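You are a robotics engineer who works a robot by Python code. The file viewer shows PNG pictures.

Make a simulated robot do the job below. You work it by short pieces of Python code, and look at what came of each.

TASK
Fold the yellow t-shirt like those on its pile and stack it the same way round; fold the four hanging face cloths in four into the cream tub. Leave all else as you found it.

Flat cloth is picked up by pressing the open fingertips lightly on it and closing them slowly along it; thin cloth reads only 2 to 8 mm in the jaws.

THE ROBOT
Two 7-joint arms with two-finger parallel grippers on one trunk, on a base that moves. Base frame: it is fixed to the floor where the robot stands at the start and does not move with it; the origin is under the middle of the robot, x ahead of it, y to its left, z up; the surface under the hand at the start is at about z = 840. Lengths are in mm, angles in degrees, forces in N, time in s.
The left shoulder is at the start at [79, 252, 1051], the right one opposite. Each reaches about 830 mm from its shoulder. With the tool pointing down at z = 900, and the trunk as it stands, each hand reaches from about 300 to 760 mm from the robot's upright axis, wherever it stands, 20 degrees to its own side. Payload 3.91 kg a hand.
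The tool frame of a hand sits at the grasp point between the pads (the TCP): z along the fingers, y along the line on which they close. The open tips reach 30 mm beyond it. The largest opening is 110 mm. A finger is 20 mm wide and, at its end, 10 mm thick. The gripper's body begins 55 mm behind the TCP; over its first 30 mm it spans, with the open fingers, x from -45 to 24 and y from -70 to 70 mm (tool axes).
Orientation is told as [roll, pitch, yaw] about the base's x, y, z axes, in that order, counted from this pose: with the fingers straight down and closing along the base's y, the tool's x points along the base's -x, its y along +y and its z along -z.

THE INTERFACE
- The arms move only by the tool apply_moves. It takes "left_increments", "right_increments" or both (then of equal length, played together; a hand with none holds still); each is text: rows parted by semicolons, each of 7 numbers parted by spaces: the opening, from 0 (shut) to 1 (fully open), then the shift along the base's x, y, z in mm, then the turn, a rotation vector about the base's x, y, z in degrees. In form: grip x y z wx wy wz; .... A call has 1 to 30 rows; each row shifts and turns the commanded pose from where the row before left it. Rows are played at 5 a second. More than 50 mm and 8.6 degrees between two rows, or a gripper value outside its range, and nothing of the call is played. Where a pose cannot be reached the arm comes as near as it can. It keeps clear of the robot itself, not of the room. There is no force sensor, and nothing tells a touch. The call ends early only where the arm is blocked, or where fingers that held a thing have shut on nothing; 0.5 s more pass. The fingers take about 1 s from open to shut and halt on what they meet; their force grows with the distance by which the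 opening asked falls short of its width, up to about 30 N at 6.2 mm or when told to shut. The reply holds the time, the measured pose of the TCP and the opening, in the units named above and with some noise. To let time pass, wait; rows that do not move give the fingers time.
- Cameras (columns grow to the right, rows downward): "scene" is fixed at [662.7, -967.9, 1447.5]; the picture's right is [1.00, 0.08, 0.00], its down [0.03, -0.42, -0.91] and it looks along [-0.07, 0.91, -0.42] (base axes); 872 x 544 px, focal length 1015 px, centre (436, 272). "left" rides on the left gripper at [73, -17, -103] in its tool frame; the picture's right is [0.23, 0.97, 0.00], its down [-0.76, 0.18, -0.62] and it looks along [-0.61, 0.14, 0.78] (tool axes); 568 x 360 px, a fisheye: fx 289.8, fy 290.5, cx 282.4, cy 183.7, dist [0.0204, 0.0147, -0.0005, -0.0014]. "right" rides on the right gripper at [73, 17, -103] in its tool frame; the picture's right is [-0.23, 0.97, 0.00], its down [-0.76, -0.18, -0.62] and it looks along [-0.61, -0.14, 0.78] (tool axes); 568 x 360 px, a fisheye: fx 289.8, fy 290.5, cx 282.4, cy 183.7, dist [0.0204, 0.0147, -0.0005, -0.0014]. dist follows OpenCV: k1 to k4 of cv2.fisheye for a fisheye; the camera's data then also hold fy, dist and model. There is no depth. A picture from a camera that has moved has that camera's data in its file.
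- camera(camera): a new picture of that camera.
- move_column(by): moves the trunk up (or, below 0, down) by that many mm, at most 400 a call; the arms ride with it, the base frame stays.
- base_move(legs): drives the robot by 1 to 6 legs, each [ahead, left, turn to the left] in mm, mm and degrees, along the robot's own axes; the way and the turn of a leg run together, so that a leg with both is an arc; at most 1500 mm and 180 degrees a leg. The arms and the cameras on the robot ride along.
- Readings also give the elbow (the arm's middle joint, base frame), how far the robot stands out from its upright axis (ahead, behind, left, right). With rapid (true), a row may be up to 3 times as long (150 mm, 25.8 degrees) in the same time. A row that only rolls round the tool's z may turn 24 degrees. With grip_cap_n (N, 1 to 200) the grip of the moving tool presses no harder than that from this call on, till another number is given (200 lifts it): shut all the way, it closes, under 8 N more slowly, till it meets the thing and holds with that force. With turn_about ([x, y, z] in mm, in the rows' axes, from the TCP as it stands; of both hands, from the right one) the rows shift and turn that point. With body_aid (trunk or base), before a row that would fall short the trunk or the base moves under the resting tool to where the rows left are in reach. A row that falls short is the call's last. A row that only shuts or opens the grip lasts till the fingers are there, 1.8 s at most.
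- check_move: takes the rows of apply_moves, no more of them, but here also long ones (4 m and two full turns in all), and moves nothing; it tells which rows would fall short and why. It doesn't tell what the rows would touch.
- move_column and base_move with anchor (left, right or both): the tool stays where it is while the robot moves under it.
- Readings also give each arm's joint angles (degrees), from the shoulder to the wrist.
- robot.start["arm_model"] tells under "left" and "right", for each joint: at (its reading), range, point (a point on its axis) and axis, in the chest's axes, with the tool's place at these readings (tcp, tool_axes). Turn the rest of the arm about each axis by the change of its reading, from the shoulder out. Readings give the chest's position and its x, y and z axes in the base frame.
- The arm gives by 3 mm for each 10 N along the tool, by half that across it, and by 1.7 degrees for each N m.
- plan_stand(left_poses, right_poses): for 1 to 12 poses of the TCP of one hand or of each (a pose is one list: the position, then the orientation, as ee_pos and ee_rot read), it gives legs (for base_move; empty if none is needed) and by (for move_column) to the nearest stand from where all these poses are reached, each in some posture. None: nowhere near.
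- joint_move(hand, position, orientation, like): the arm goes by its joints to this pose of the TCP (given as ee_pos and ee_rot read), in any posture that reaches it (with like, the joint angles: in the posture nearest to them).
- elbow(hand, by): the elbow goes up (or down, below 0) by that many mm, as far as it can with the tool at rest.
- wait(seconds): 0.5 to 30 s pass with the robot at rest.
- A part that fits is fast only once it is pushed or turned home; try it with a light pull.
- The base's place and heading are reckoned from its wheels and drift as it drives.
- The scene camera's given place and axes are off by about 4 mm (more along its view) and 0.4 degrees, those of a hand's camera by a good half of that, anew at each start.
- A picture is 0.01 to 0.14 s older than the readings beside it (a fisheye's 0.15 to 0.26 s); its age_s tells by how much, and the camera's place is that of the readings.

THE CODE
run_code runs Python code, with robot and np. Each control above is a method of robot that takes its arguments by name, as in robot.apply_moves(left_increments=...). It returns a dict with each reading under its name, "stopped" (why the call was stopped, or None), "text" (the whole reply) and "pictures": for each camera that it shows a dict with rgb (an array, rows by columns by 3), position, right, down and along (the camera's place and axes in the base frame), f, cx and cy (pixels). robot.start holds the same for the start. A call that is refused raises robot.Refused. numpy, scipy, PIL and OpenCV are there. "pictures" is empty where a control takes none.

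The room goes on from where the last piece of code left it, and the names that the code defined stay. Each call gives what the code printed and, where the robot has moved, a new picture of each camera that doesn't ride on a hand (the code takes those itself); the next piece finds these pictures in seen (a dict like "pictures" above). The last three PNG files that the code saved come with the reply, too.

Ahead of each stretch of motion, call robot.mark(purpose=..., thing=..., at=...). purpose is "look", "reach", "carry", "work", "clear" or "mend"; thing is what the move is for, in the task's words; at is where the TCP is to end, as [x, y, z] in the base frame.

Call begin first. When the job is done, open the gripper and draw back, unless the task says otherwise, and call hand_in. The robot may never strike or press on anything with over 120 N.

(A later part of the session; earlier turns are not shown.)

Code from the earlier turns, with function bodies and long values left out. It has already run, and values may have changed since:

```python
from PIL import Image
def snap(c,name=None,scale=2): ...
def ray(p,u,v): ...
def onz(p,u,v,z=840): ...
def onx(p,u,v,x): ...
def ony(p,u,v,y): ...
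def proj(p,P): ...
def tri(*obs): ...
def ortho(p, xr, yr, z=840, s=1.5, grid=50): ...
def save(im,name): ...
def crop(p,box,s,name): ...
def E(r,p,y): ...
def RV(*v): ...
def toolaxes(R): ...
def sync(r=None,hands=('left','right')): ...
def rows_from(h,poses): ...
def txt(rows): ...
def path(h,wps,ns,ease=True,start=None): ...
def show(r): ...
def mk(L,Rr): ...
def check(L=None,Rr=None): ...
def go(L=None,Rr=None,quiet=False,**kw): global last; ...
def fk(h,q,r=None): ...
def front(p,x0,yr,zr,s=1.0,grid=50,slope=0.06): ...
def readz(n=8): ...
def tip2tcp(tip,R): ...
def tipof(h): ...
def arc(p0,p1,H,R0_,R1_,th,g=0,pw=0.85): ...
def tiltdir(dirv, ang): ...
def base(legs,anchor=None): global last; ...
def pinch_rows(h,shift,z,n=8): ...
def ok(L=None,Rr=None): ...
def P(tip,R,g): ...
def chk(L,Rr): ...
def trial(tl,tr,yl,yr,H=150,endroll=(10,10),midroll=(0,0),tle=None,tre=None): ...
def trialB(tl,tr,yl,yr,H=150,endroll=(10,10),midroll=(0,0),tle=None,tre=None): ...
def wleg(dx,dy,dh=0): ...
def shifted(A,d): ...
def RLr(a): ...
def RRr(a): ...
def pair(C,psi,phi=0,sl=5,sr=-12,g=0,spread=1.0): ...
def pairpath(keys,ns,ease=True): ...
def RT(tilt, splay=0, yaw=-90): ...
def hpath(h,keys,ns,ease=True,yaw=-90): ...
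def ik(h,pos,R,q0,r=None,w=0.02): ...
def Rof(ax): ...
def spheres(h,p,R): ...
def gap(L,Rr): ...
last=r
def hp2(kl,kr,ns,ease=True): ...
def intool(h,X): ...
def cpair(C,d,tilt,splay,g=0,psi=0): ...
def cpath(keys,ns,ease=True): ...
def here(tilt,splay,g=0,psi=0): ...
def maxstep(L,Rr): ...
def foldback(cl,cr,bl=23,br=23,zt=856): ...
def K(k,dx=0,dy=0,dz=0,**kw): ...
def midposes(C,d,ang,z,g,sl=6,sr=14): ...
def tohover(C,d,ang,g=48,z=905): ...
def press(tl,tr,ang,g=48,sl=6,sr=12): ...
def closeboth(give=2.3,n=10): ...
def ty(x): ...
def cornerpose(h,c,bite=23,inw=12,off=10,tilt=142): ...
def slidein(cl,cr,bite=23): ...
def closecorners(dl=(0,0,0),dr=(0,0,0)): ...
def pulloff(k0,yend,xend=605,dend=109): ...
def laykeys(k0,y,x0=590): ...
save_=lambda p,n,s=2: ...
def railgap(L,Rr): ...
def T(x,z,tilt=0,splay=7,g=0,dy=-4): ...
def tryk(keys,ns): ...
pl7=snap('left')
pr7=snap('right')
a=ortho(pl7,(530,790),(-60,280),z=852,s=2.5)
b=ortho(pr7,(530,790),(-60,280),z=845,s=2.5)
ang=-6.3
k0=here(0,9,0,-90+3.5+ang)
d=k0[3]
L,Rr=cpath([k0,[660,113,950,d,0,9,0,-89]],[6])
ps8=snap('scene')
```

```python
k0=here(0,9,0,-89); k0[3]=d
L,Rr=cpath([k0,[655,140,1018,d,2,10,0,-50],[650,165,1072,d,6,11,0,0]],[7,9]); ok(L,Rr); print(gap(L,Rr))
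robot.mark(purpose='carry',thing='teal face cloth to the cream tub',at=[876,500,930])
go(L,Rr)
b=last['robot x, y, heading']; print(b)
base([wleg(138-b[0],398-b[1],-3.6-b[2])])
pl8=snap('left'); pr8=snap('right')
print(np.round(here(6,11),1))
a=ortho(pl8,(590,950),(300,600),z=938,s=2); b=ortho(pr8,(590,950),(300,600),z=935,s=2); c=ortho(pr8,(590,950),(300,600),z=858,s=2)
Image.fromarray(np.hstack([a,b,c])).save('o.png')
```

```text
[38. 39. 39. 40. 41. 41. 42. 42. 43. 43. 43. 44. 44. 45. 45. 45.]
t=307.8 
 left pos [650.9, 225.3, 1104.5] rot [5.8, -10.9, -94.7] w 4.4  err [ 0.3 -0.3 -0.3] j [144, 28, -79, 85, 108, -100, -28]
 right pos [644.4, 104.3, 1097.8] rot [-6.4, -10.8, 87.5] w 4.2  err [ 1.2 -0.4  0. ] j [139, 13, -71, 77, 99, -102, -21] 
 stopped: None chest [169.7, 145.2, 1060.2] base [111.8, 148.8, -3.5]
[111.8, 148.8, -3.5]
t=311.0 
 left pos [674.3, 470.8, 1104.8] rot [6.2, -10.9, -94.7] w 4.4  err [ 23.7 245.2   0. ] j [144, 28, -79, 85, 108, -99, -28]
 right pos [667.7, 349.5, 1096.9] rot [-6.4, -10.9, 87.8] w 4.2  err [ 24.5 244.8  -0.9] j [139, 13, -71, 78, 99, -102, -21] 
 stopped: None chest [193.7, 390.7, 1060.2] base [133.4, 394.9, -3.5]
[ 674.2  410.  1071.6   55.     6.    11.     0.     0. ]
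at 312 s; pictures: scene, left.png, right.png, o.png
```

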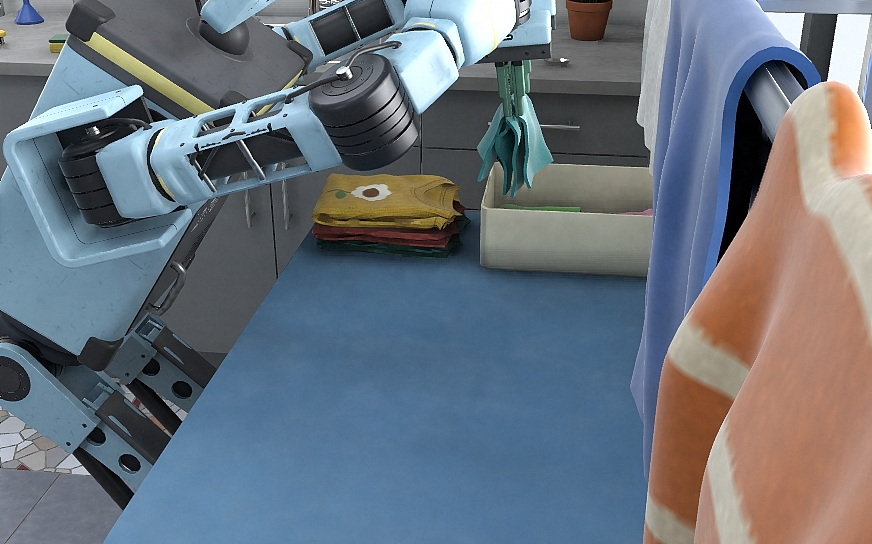

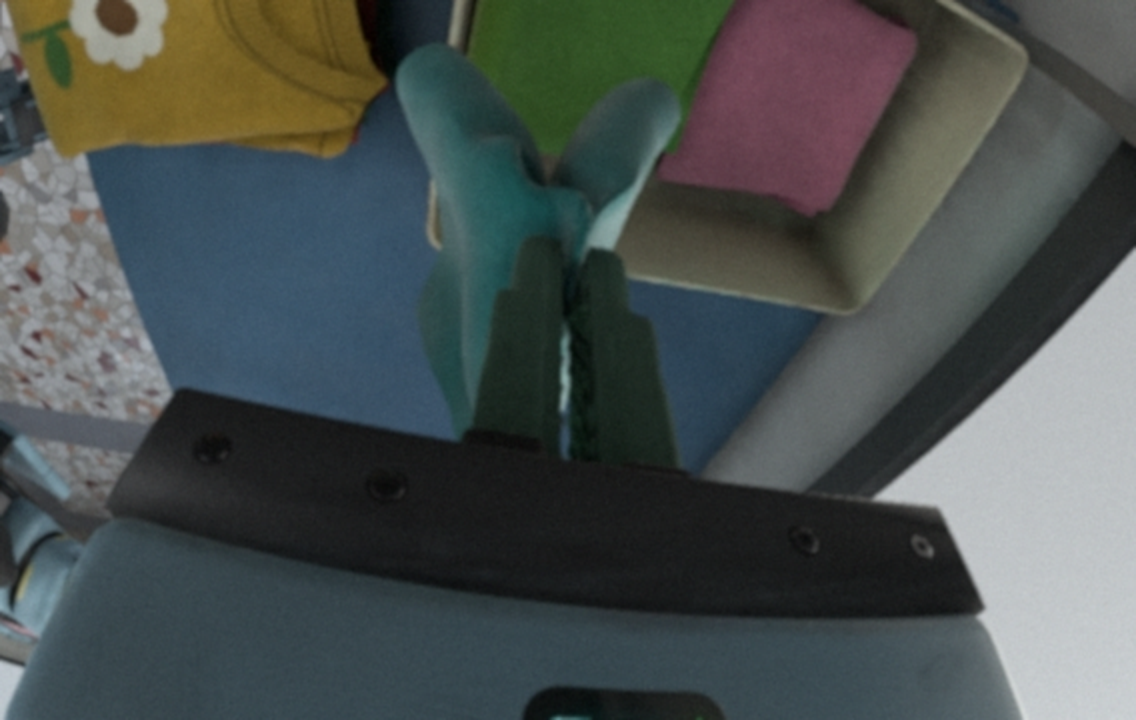

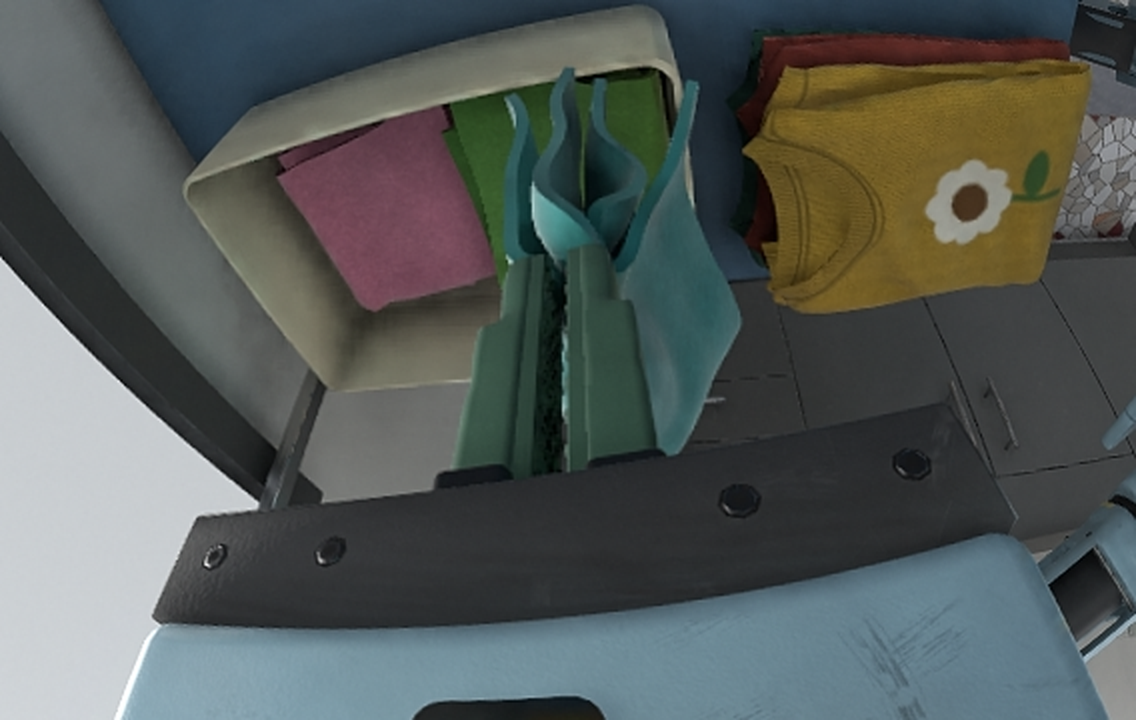

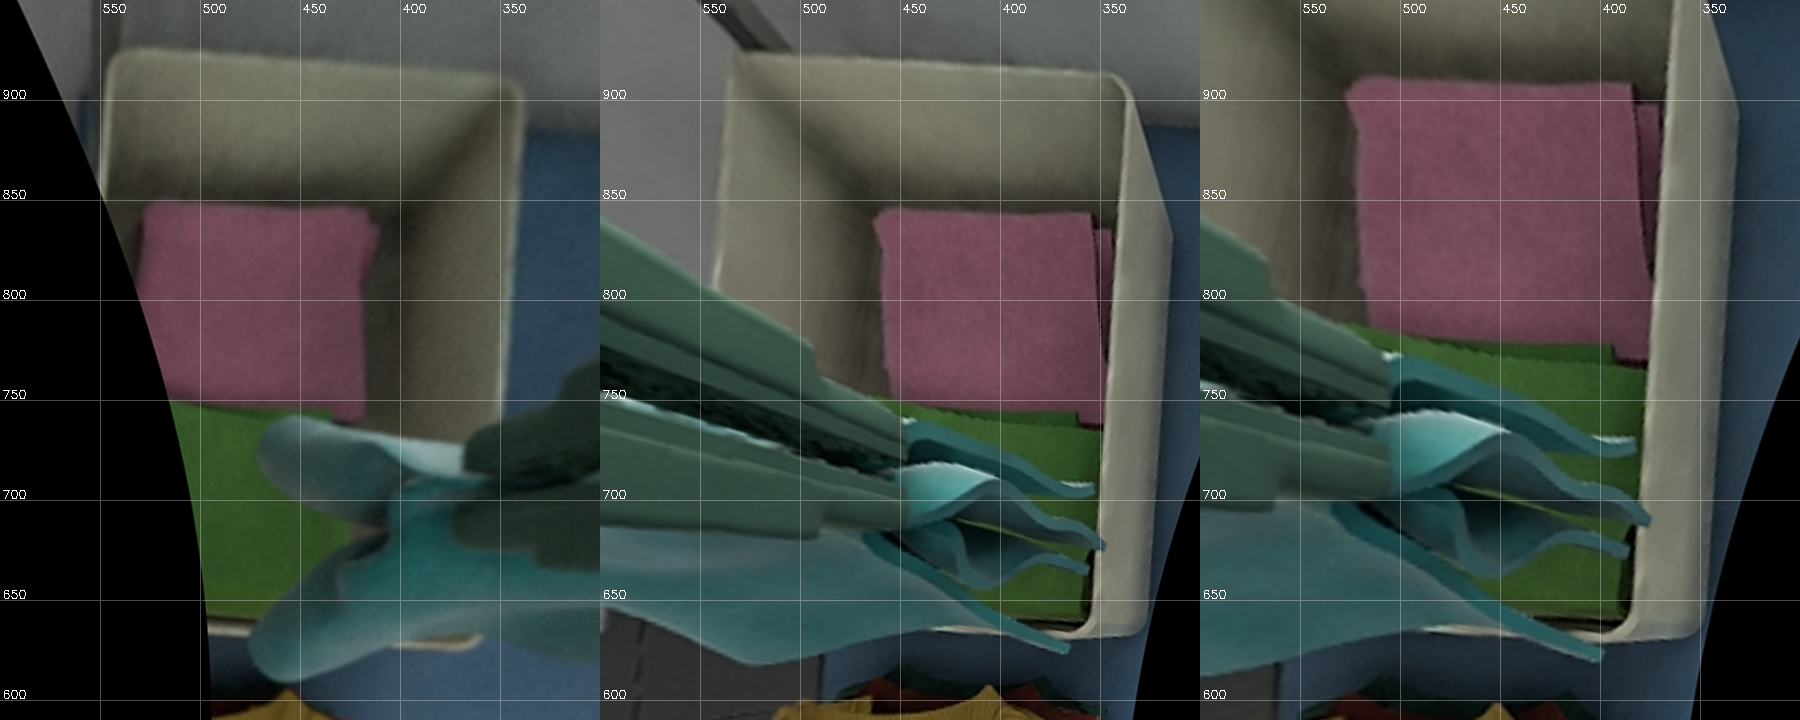

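```python
k0=here(6,11); k0[3]=d
keys=[k0,K(T(702,1056,3,9),dy=-6),T(711,1008,1,8),T(721,972,0,7),T(748,958,3,7),T(785,947,8,7)]
L,Rr=cpath(keys,[3,3,3,2,3]); ok(L,Rr); print(gap(L,Rr),railgap(L,Rr))
keys2=keys+[T(820,934,13,7),T(852,916,18,7),T(876,897,22,7)]
print(tryk(keys2,[3,3,3,2,3,2,3,3]))
go(L,Rr)
pl8=snap('left'); pr8=snap('right')
```

```text
[44. 41. 39. 37. 36. 34. 33. 31. 31. 31. 31. 31. 31. 31.] [109, 97, 88, 85, 90, 97, 103, 109, 113, 114, 115, 116, 117, 117]
every row is in reach
t=315.4 
 left pos [784.6, 504.5, 979.8] rot [8.1, -6.7, -94.5] w 4.4  err [ 0.2 -0.  -0.2] j [133, 25, -87, 70, 95, -90, -45]
 right pos [777.1, 387.8, 973.8] rot [-8.0, -7.2, 87.5] w 4.2  err [-0.2  0.   0.8] j [130, -3, -81, 48, 88, -91, -40] 
 stopped: None chest [193.4, 390.5, 1061.0] base [133.4, 395.1, -3.5]
at 315 s; pictures: scene, left.png, right.png
```

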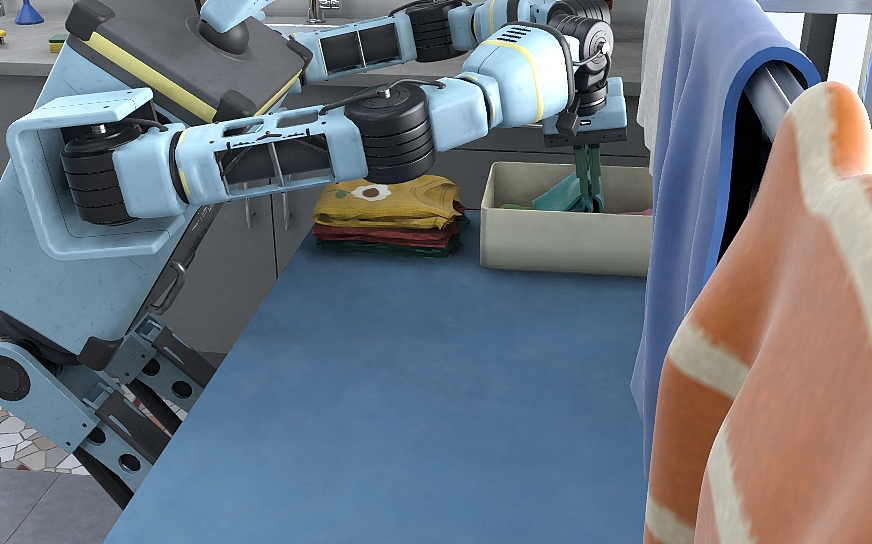

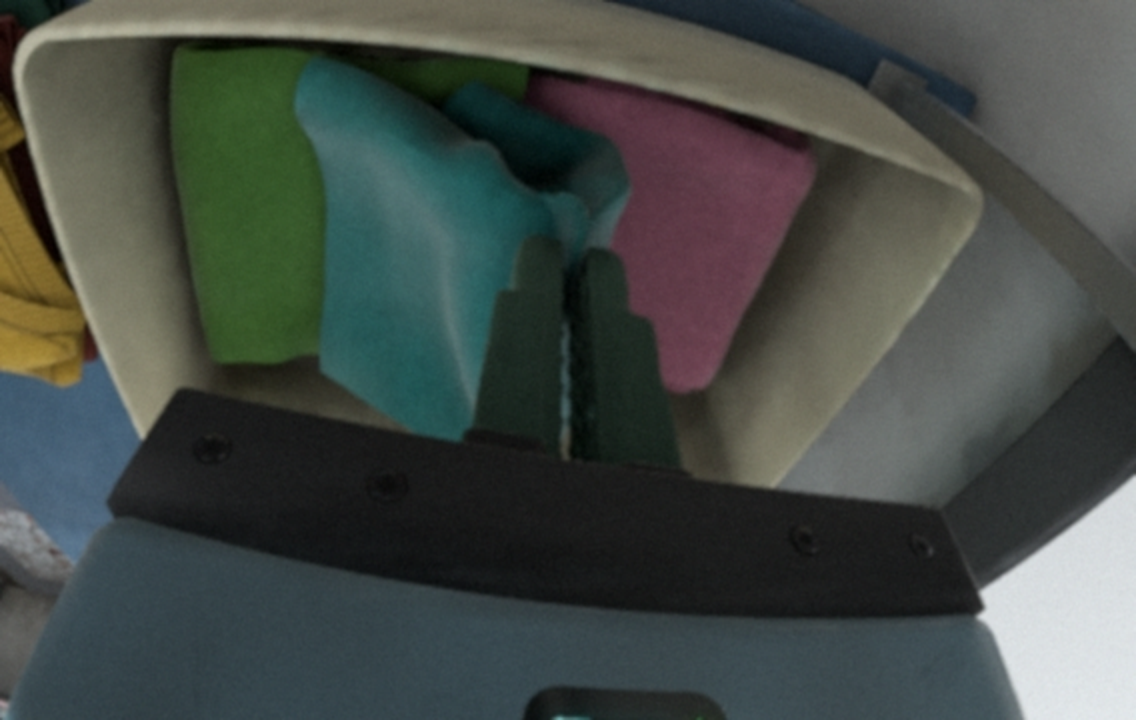

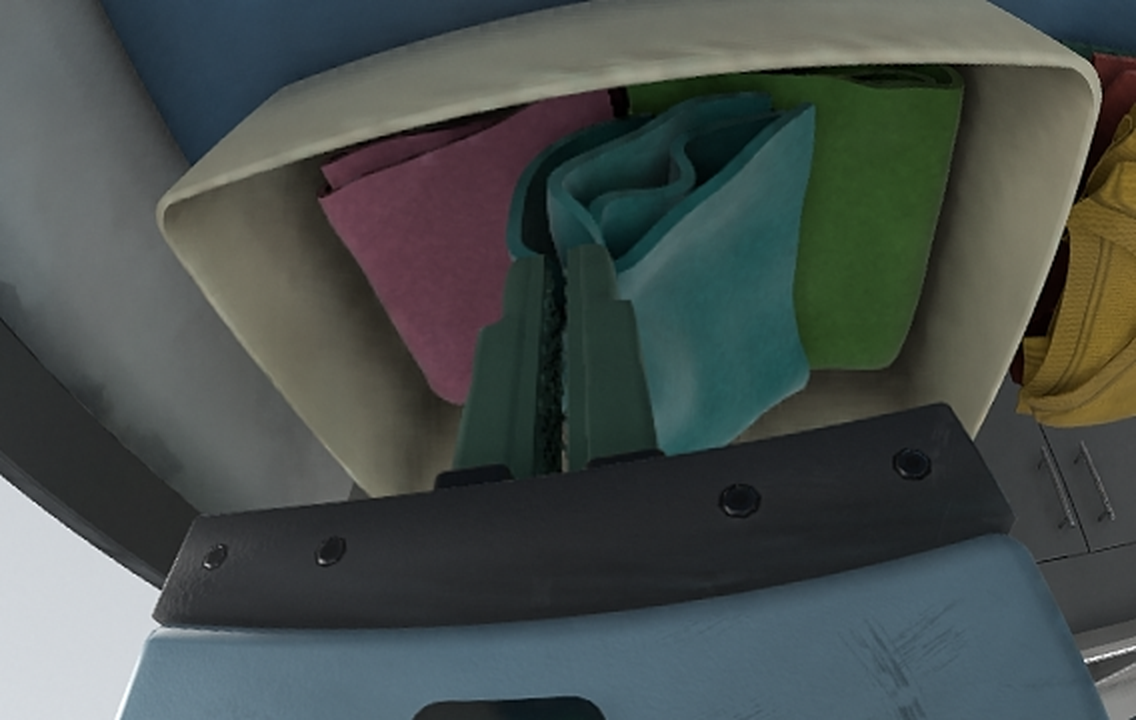

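```python
k0=here(8,7); k0[3]=d
L,Rr=cpath([k0,T(820,936,13,7),T(853,918,18,7),T(877,898,22,7)],[3,3,3]); ok(L,Rr)
go(L,Rr)
pl8=snap('left'); pr8=snap('right')
```

```text
t=317.7 
 left pos [869.3, 499.4, 929.2] rot [22.1, -6.6, -96.1] w 4.4  err [-0.1 -0.   0.1] j [127, 20, -87, 58, 83, -74, -52]
 right pos [861.9, 381.9, 922.5] rot [-22.2, -6.4, 89.4] w 4.0  err [-0.4 -0.8  0.4] j [126, -12, -83, 25, 78, -74, -54] 
 stopped: None chest [193.4, 390.2, 1061.0] base [133.4, 395.1, -3.5]
at 318 s; pictures: scene, left.png, right.png
```

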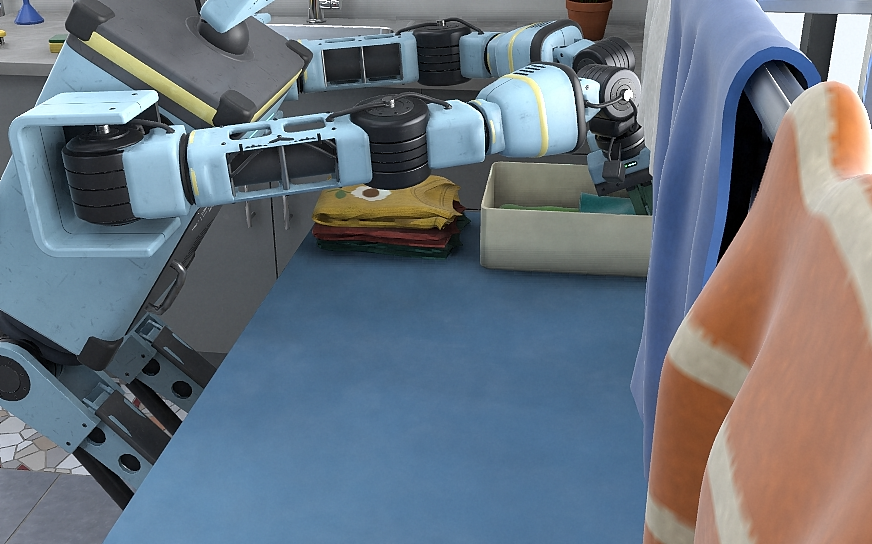

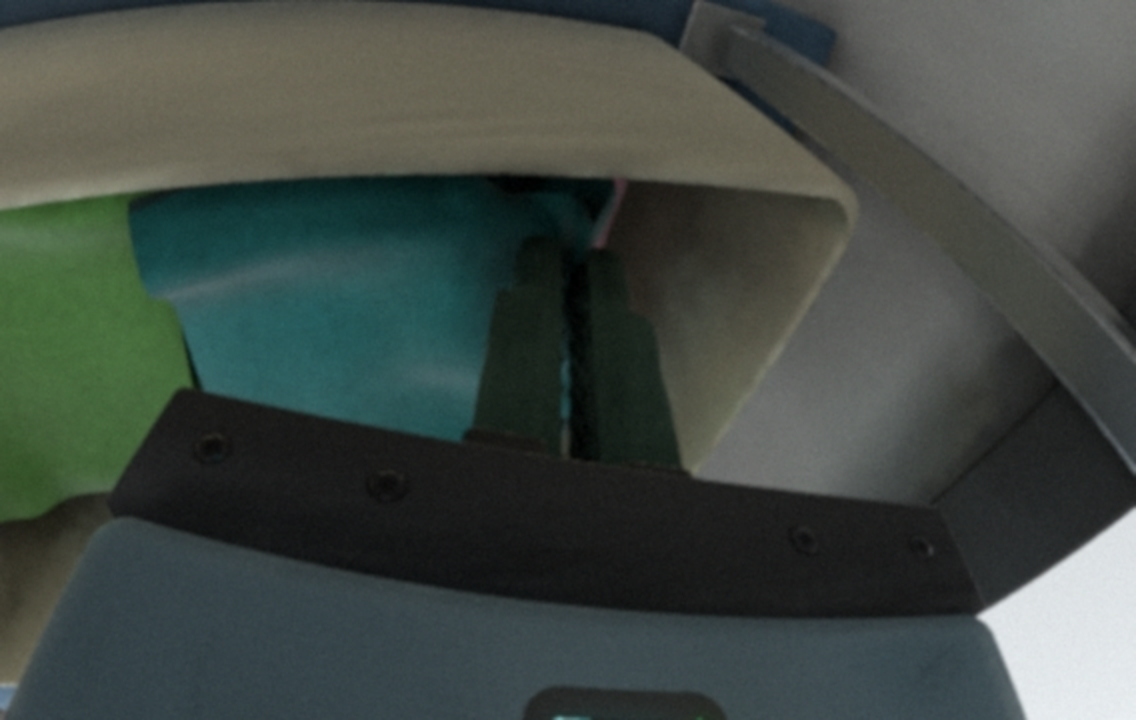

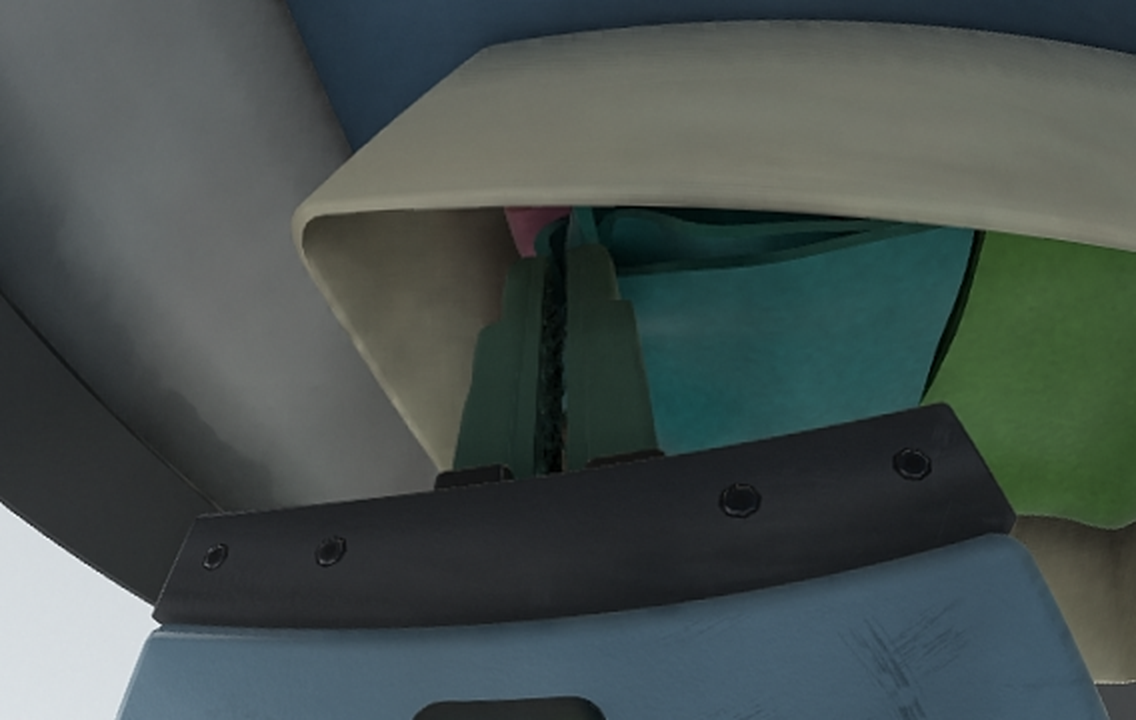

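```python
print(onz(pl8,842/2,215/2,938),onz(pr8,305/2,235/2,932))
k0=here(22,7); k0[3]=d
L,Rr=cpath([k0,K(k0,3,0,2,g=26),K(k0,4,0,24,g=28),K(k0,-14,1,72,g=30,tilt=24,d=d+4,splay=8),K(k0,-85,-5,135,g=36,tilt=24,d=d+14,splay=9)],[2,2,3,3],ease=False); ok(L,Rr); print(railgap(L,Rr))
robot.mark(purpose='clear',thing='teal face cloth',at=[float(v) for v in L[-1][0]])
go(L,Rr)
pl8=snap('left'); pr8=snap('right')
a=ortho(pl8,(590,950),(300,600),z=878,s=2); b=ortho(pr8,(590,950),(300,600),z=872,s=2)
Image.fromarray(np.hstack([a,b])).save('o.png')
```

```text
[923.  537.9 938. ] [907.9 341.5 932. ]
right hand would fall short: row 3, 4 (row 3: the arm would meet the robot's body; short by 8.0 mm and 0.0 degrees; another posture of the arm reaches the last pose; with body_aid the robot looks for a place from which the rows are in reach)
Traceback (most recent call last):
  File "code130", line 3, in <module>
    L,Rr=cpath([k0,K(k0,3,0,2,g=26),K(k0,4,0,24,g=28),K(k0,-14,1,72,g=30,tilt=24,d=d+4,splay=8),K(k0,-85,-5,135,g=36,tilt=24,d=d+14,splay=9)],[2,2,3,3],ease=False); ok(L,Rr); print(railgap(L,Rr))
                                                                                                                                                                     ~~^^^^^^
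  File "code24", line 6, in ok
    if 'every row is in reach' not in r['text']: print(r['text']); raise RuntimeError('not in reach')
                                                                   ^^^^^^^^^^^^^^^^^^^^^^^^^^^^^^^^^^
RuntimeError: not in reach
at 318 s; pictures: scene
```

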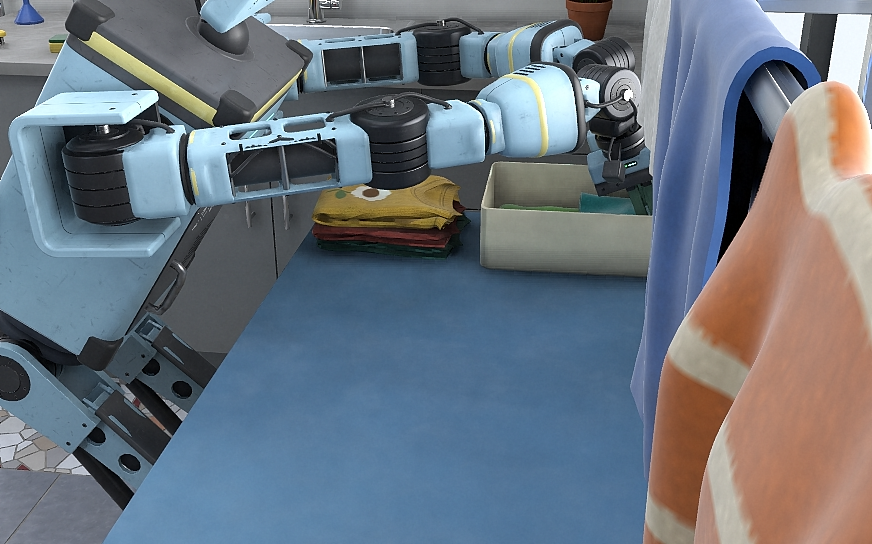

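```python
keys=[k0,K(k0,3,0,2,g=26,tilt=23),K(k0,3,-1,24,g=28,tilt=26),K(k0,-16,-2,72,g=30,tilt=28,d=d+4,splay=8),K(k0,-90,-10,135,g=36,tilt=26,d=d+14,splay=9)]
L,Rr=cpath(keys,[2,2,3,3],ease=False); ok(L,Rr); print(railgap(L,Rr))
robot.mark(purpose='clear',thing='teal face cloth',at=[float(v) for v in L[-1][0]])
go(L,Rr)
pl8=snap('left'); pr8=snap('right')
a=ortho(pl8,(590,950),(300,600),z=878,s=2); b=ortho(pr8,(590,950),(300,600),z=872,s=2)
Image.fromarray(np.hstack([a,b])).save('o.png')
```

```text
[164, 164, 159, 149, 138, 127, 116, 106, 102, 107]
t=320.6 
 left pos [778.0, 504.4, 1062.8] rot [26.2, -8.0, -97.5] w 36.3  err [-0.5 -0.2 -0.3] j [140, 32, -84, 84, 88, -83, -39]
 right pos [769.4, 357.3, 1056.1] rot [-26.3, -8.2, 90.6] w 36.1  err [-0.1 -0.5 -0. ] j [138, 10, -81, 71, 82, -85, -30] 
 stopped: None chest [193.5, 390.5, 1060.7] base [133.3, 395.1, -3.5]
at 321 s; pictures: scene, left.png, right.png, o.png
```

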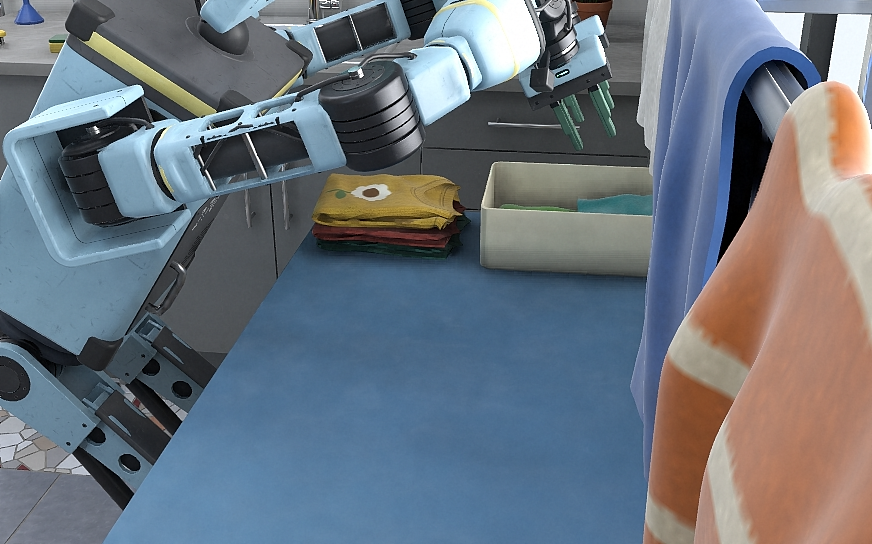

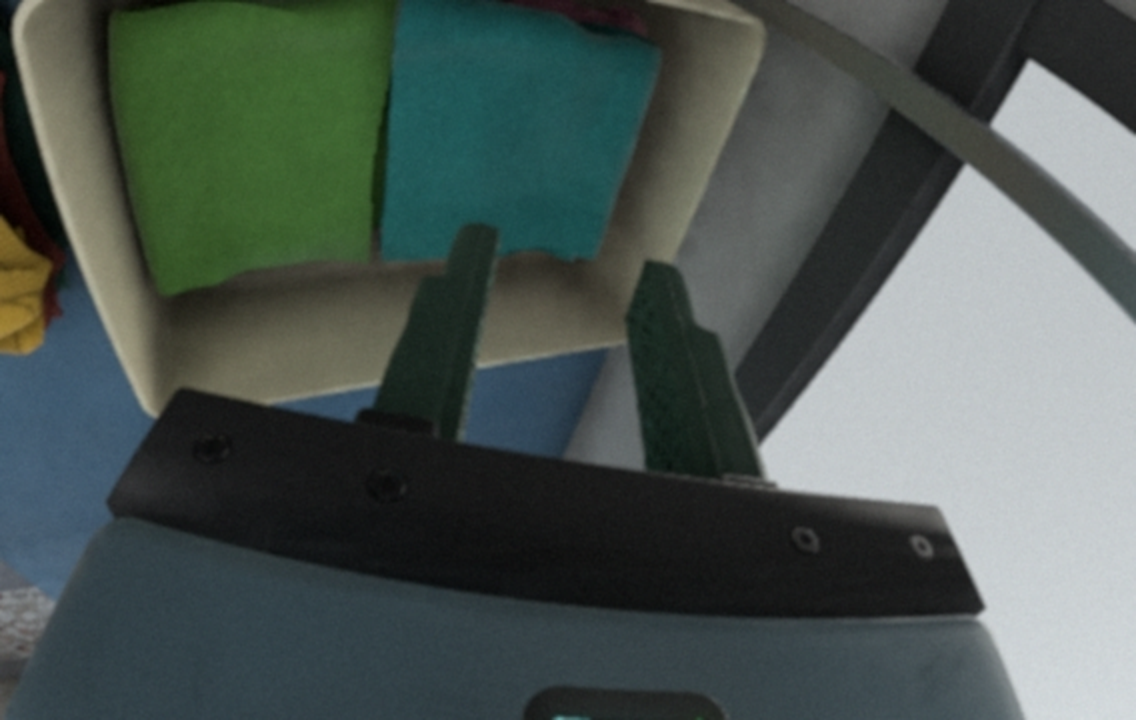

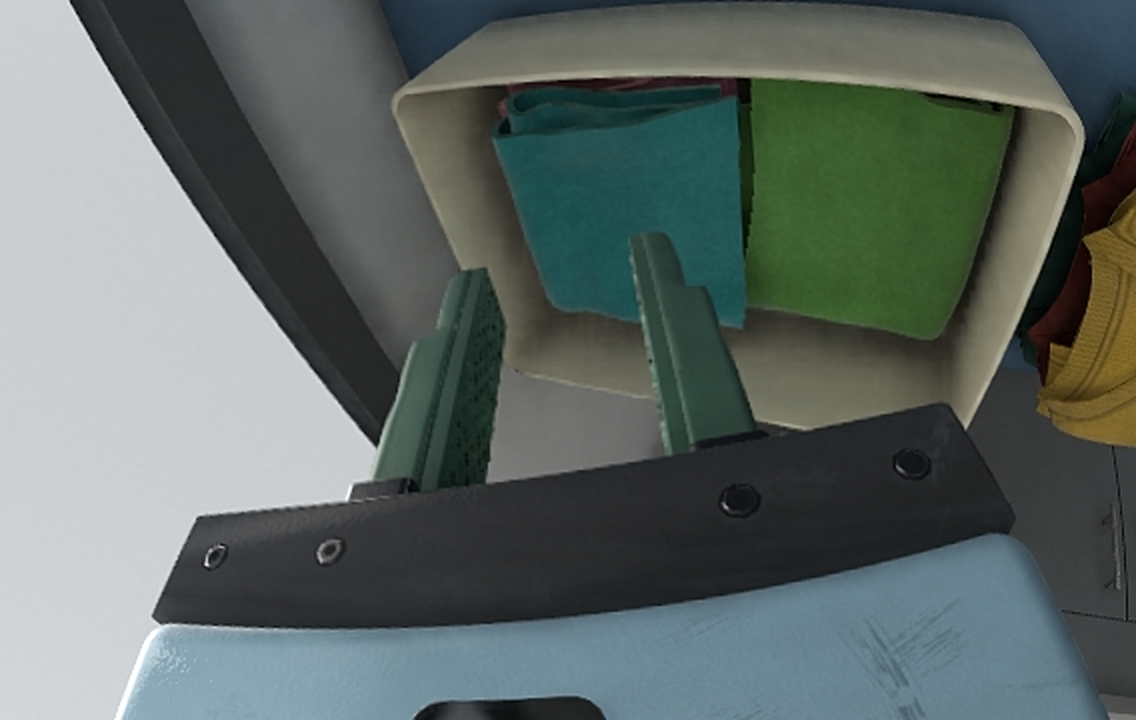

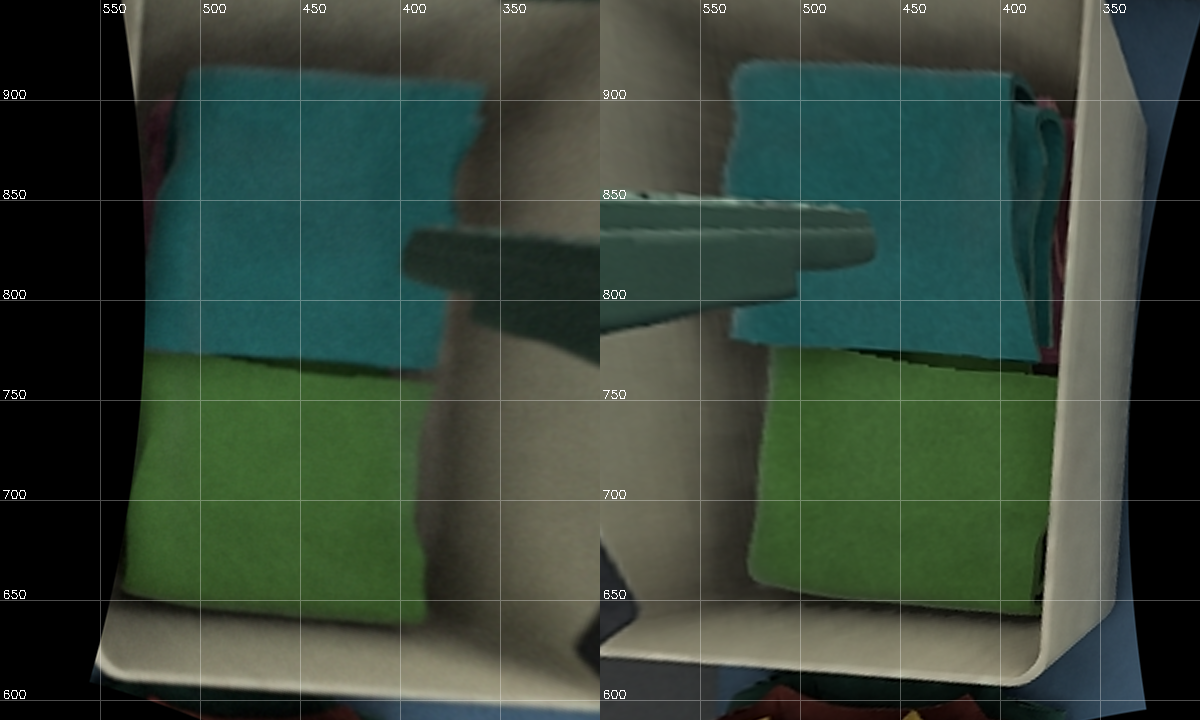

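```python
robot.mark(purpose='reach',thing='white face cloth',at=[720,-35,1160])
b=last['robot x, y, heading']
base([wleg(64-b[0],-80-b[1],-3.4-b[2])])
k0=here(26,9,36); print(np.round(k0))
pl8=snap('left'); pr8=snap('right')
```

```text
t=325.1 
 left pos [712.5, 43.1, 1062.8] rot [26.2, -8.0, -97.1] w 36.3  err [ -66.  -461.5   -0.3] j [140, 32, -84, 84, 88, -83, -39]
 right pos [704.4, -104.4, 1055.8] rot [-26.3, -8.3, 91.0] w 36.1  err [ -65.1 -462.2   -0.3] j [138, 10, -81, 71, 82, -85, -30] 
 stopped: None chest [128.3, -75.2, 1060.7] base [68.2, -68.0, -3.0]
[ 721.  -31. 1033.   69.   26.    9.   36.    0.]
at 325 s; pictures: scene, left.png, right.png
```

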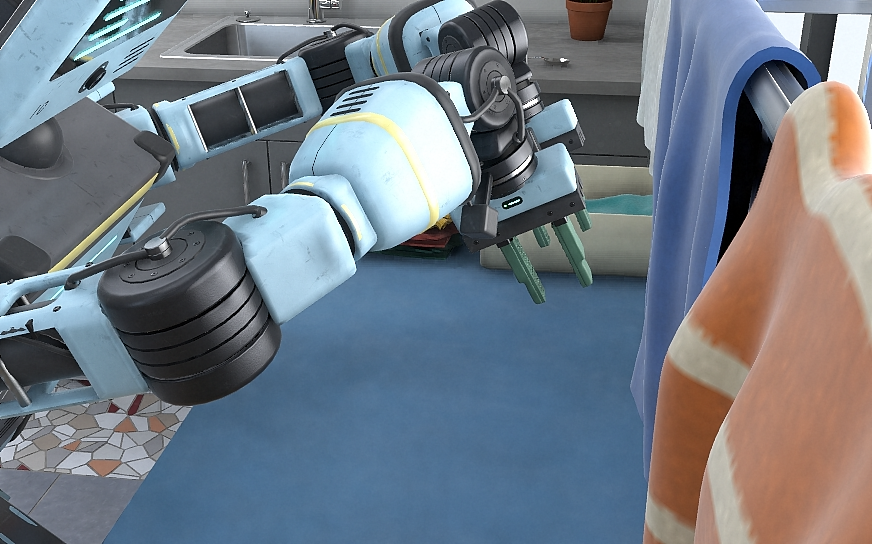

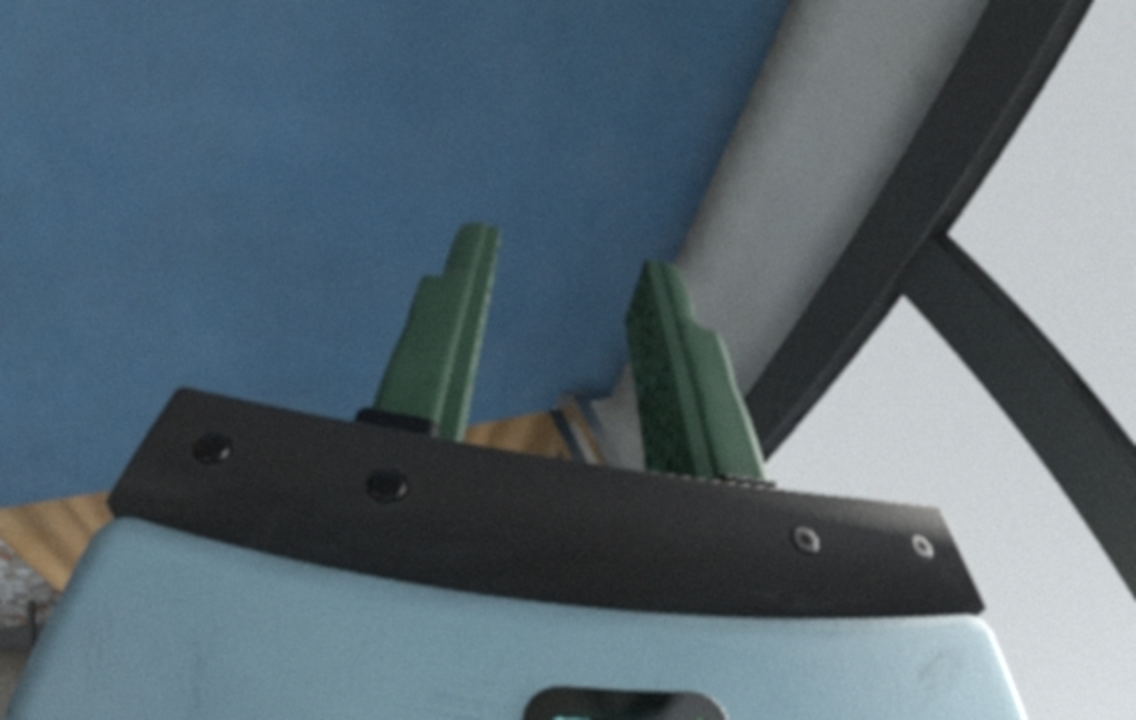

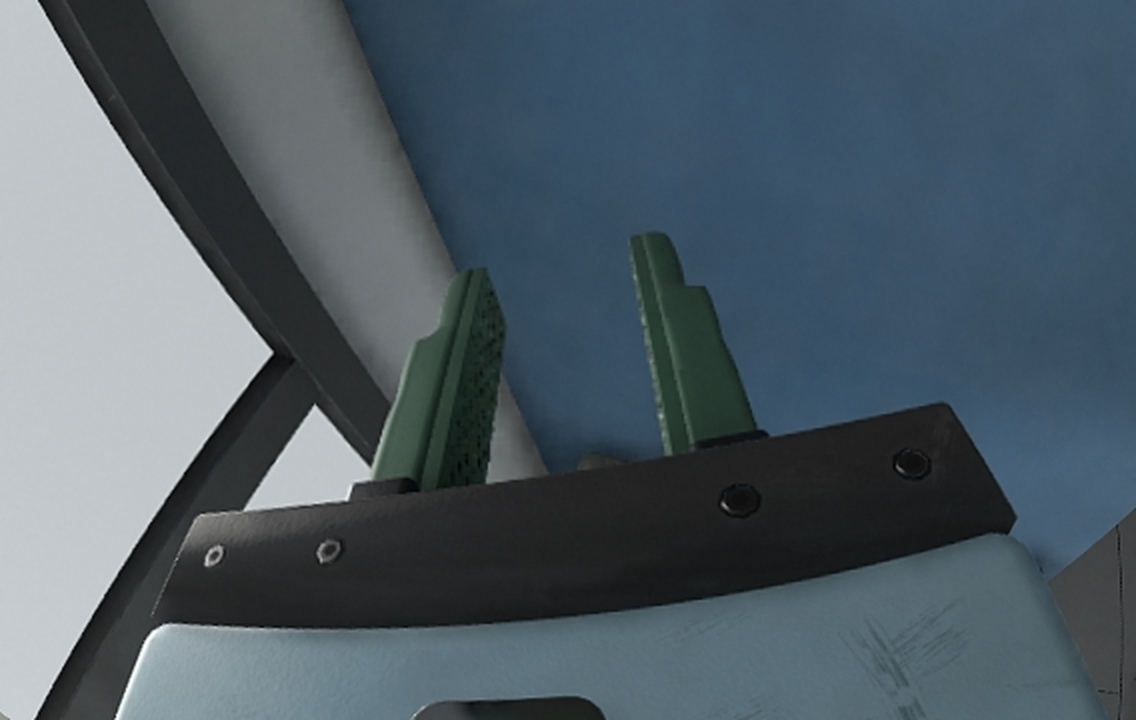

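```python
L,Rr=cpath([k0,[690,-100,1085,85,78,10,42,0],[732,-140,1178,98,130,10,46,0]],[8,8]); ok(L,Rr)
c,r=spheres('right',*Rr[-1][:2]); print(np.round(np.c_[c,r]))
go(L,Rr)
pl5=snap('left'); pr5=snap('right'); ps5=snap('scene')
```

```text
[[ 720. -239. 1169.   14.]
 [ 724. -241. 1147.   16.]
 [ 698. -240. 1177.   16.]
 [ 684. -245. 1140.   30.]
 [ 670. -242. 1082.   42.]
 [ 625. -240. 1136.   42.]
 [ 619. -251. 1085.   48.]
 [ 558. -266. 1035.   62.]
 [ 637. -328. 1082.   24.]]
t=329.2 
 left pos [715.5, -34.9, 1162.4] rot [129.5, 6.5, -101.2] w 45.3  err [-0.2  0.7 -0.1] j [128, 29, -98, 102, -42, -71, 17]
 right pos [703.2, -241.2, 1156.1] rot [-129.6, 6.5, 94.0] w 45.1  err [0.1 0.4 0.6] j [127, 39, -98, 106, -45, -68, 20] 
 stopped: None chest [127.6, -74.4, 1061.4] base [68.2, -67.7, -3.0]
at 329 s; pictures: scene, left.png, right.png, scene.png
```

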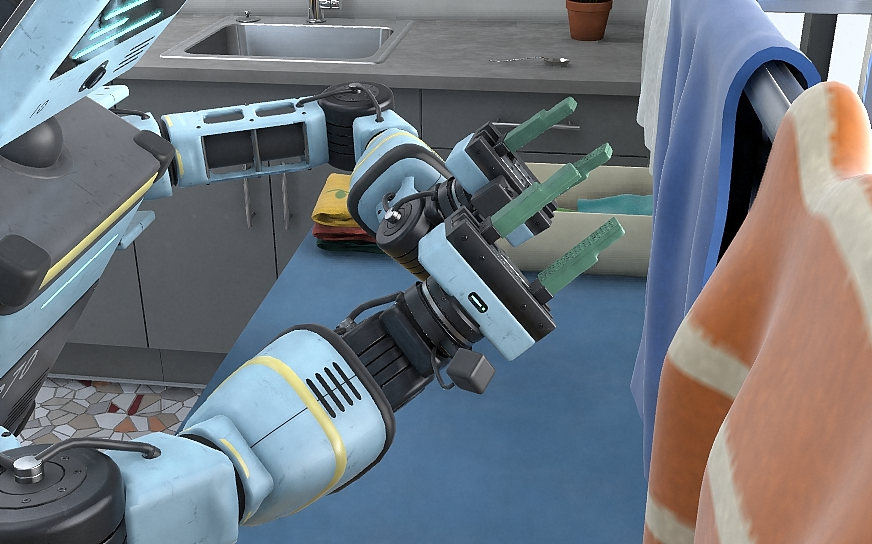

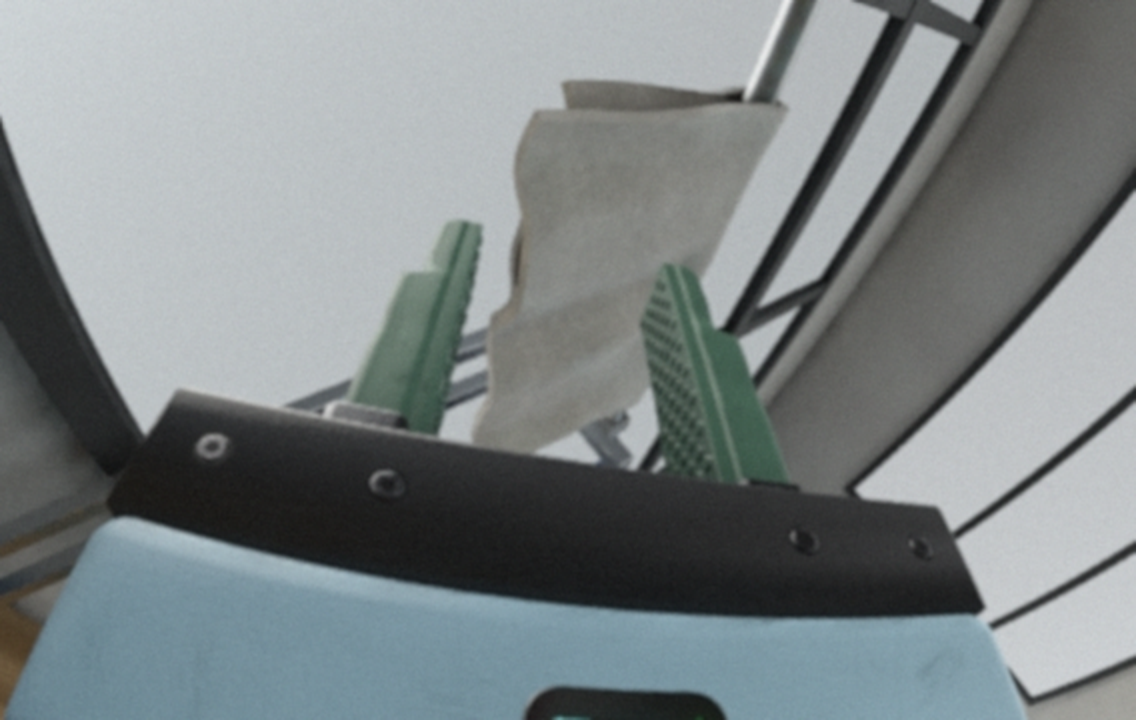

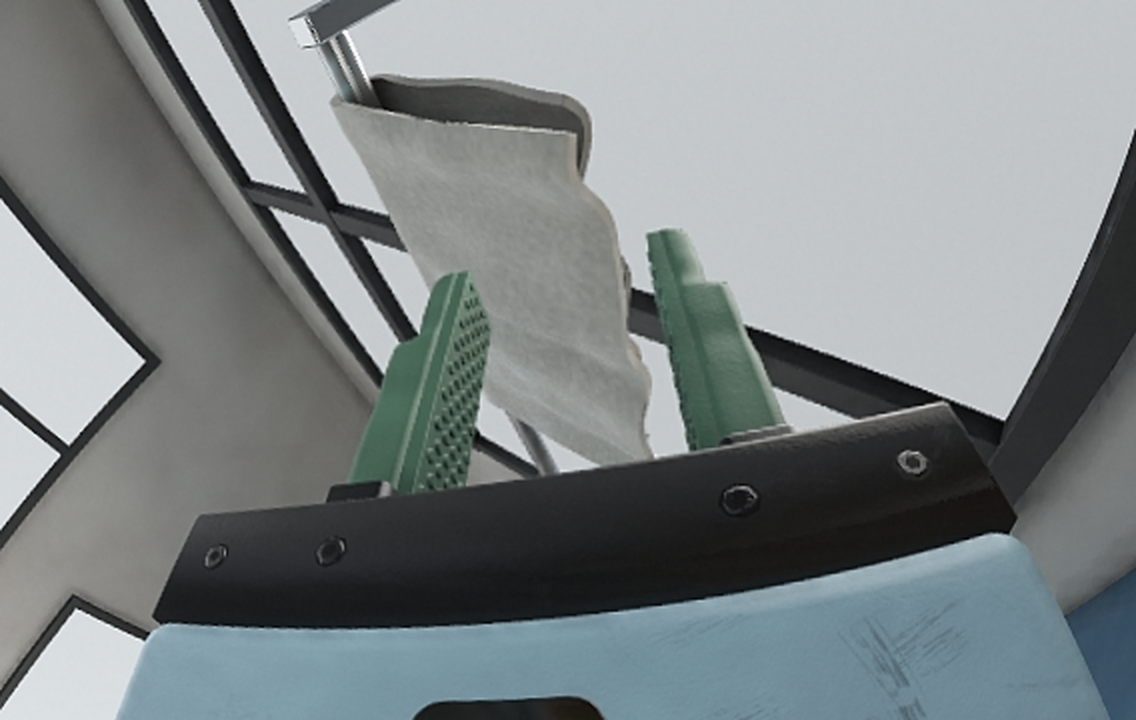

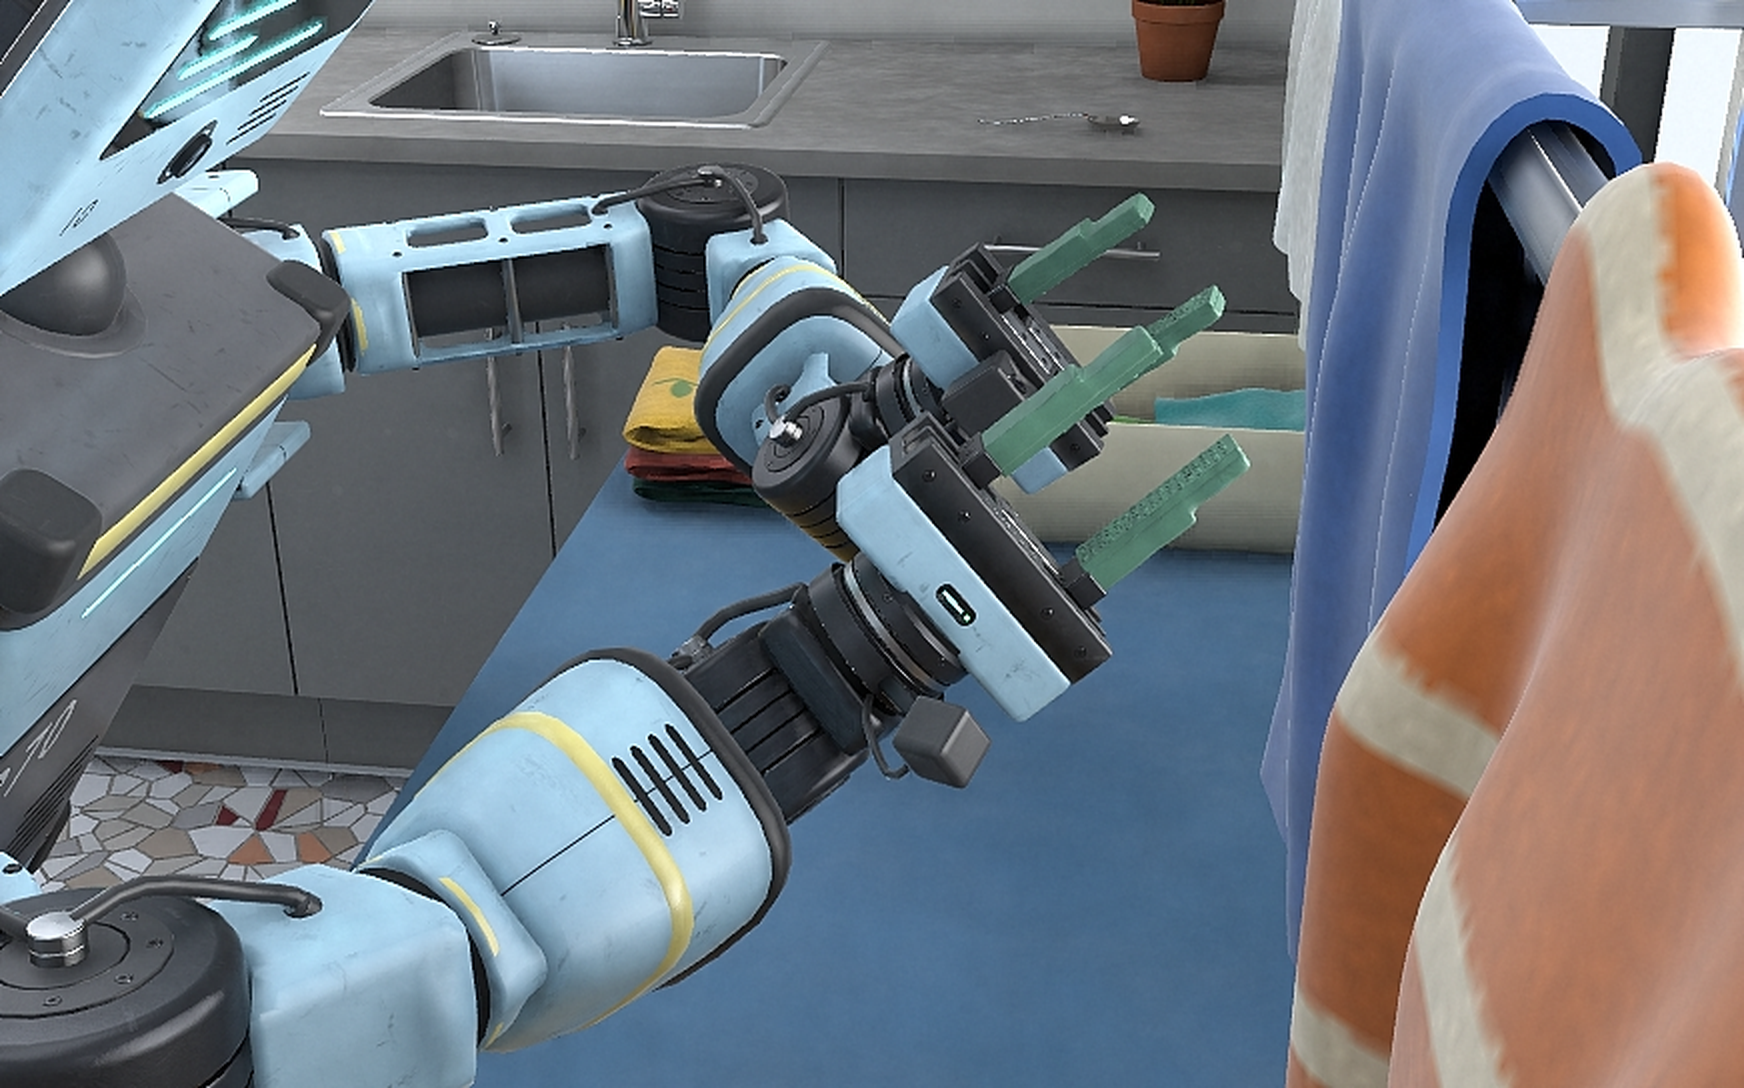

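```python
for z in (1195,1205,1215): print(z,onz(pl5,267.5,55.7,z),onz(pl5,281.5,41,z+15),onz(pr5,287.5,66.3,z-6),onz(pr5,285,48,z+9))
crop(pl5,(230,20,410,240),5,'a.png'); crop(pr5,(160,20,350,240),5,'b.png')
```

```text
1195 [ 780.8  -19.1 1195. ] [ 788.9  -14.6 1210. ] [ 757.6 -262.7 1189. ] [ 775.5 -265.8 1204. ]
1205 [ 792.3  -26.7 1205. ] [ 799.6  -20.9 1220. ] [ 768.8 -256.4 1199. ] [ 786.8 -260.6 1214. ]
1215 [ 803.7  -34.3 1215. ] [ 810.3  -27.1 1230. ] [ 780.1 -250.2 1209. ] [ 798.1 -255.4 1224. ]
at 329 s; pictures: a.png, b.png
```

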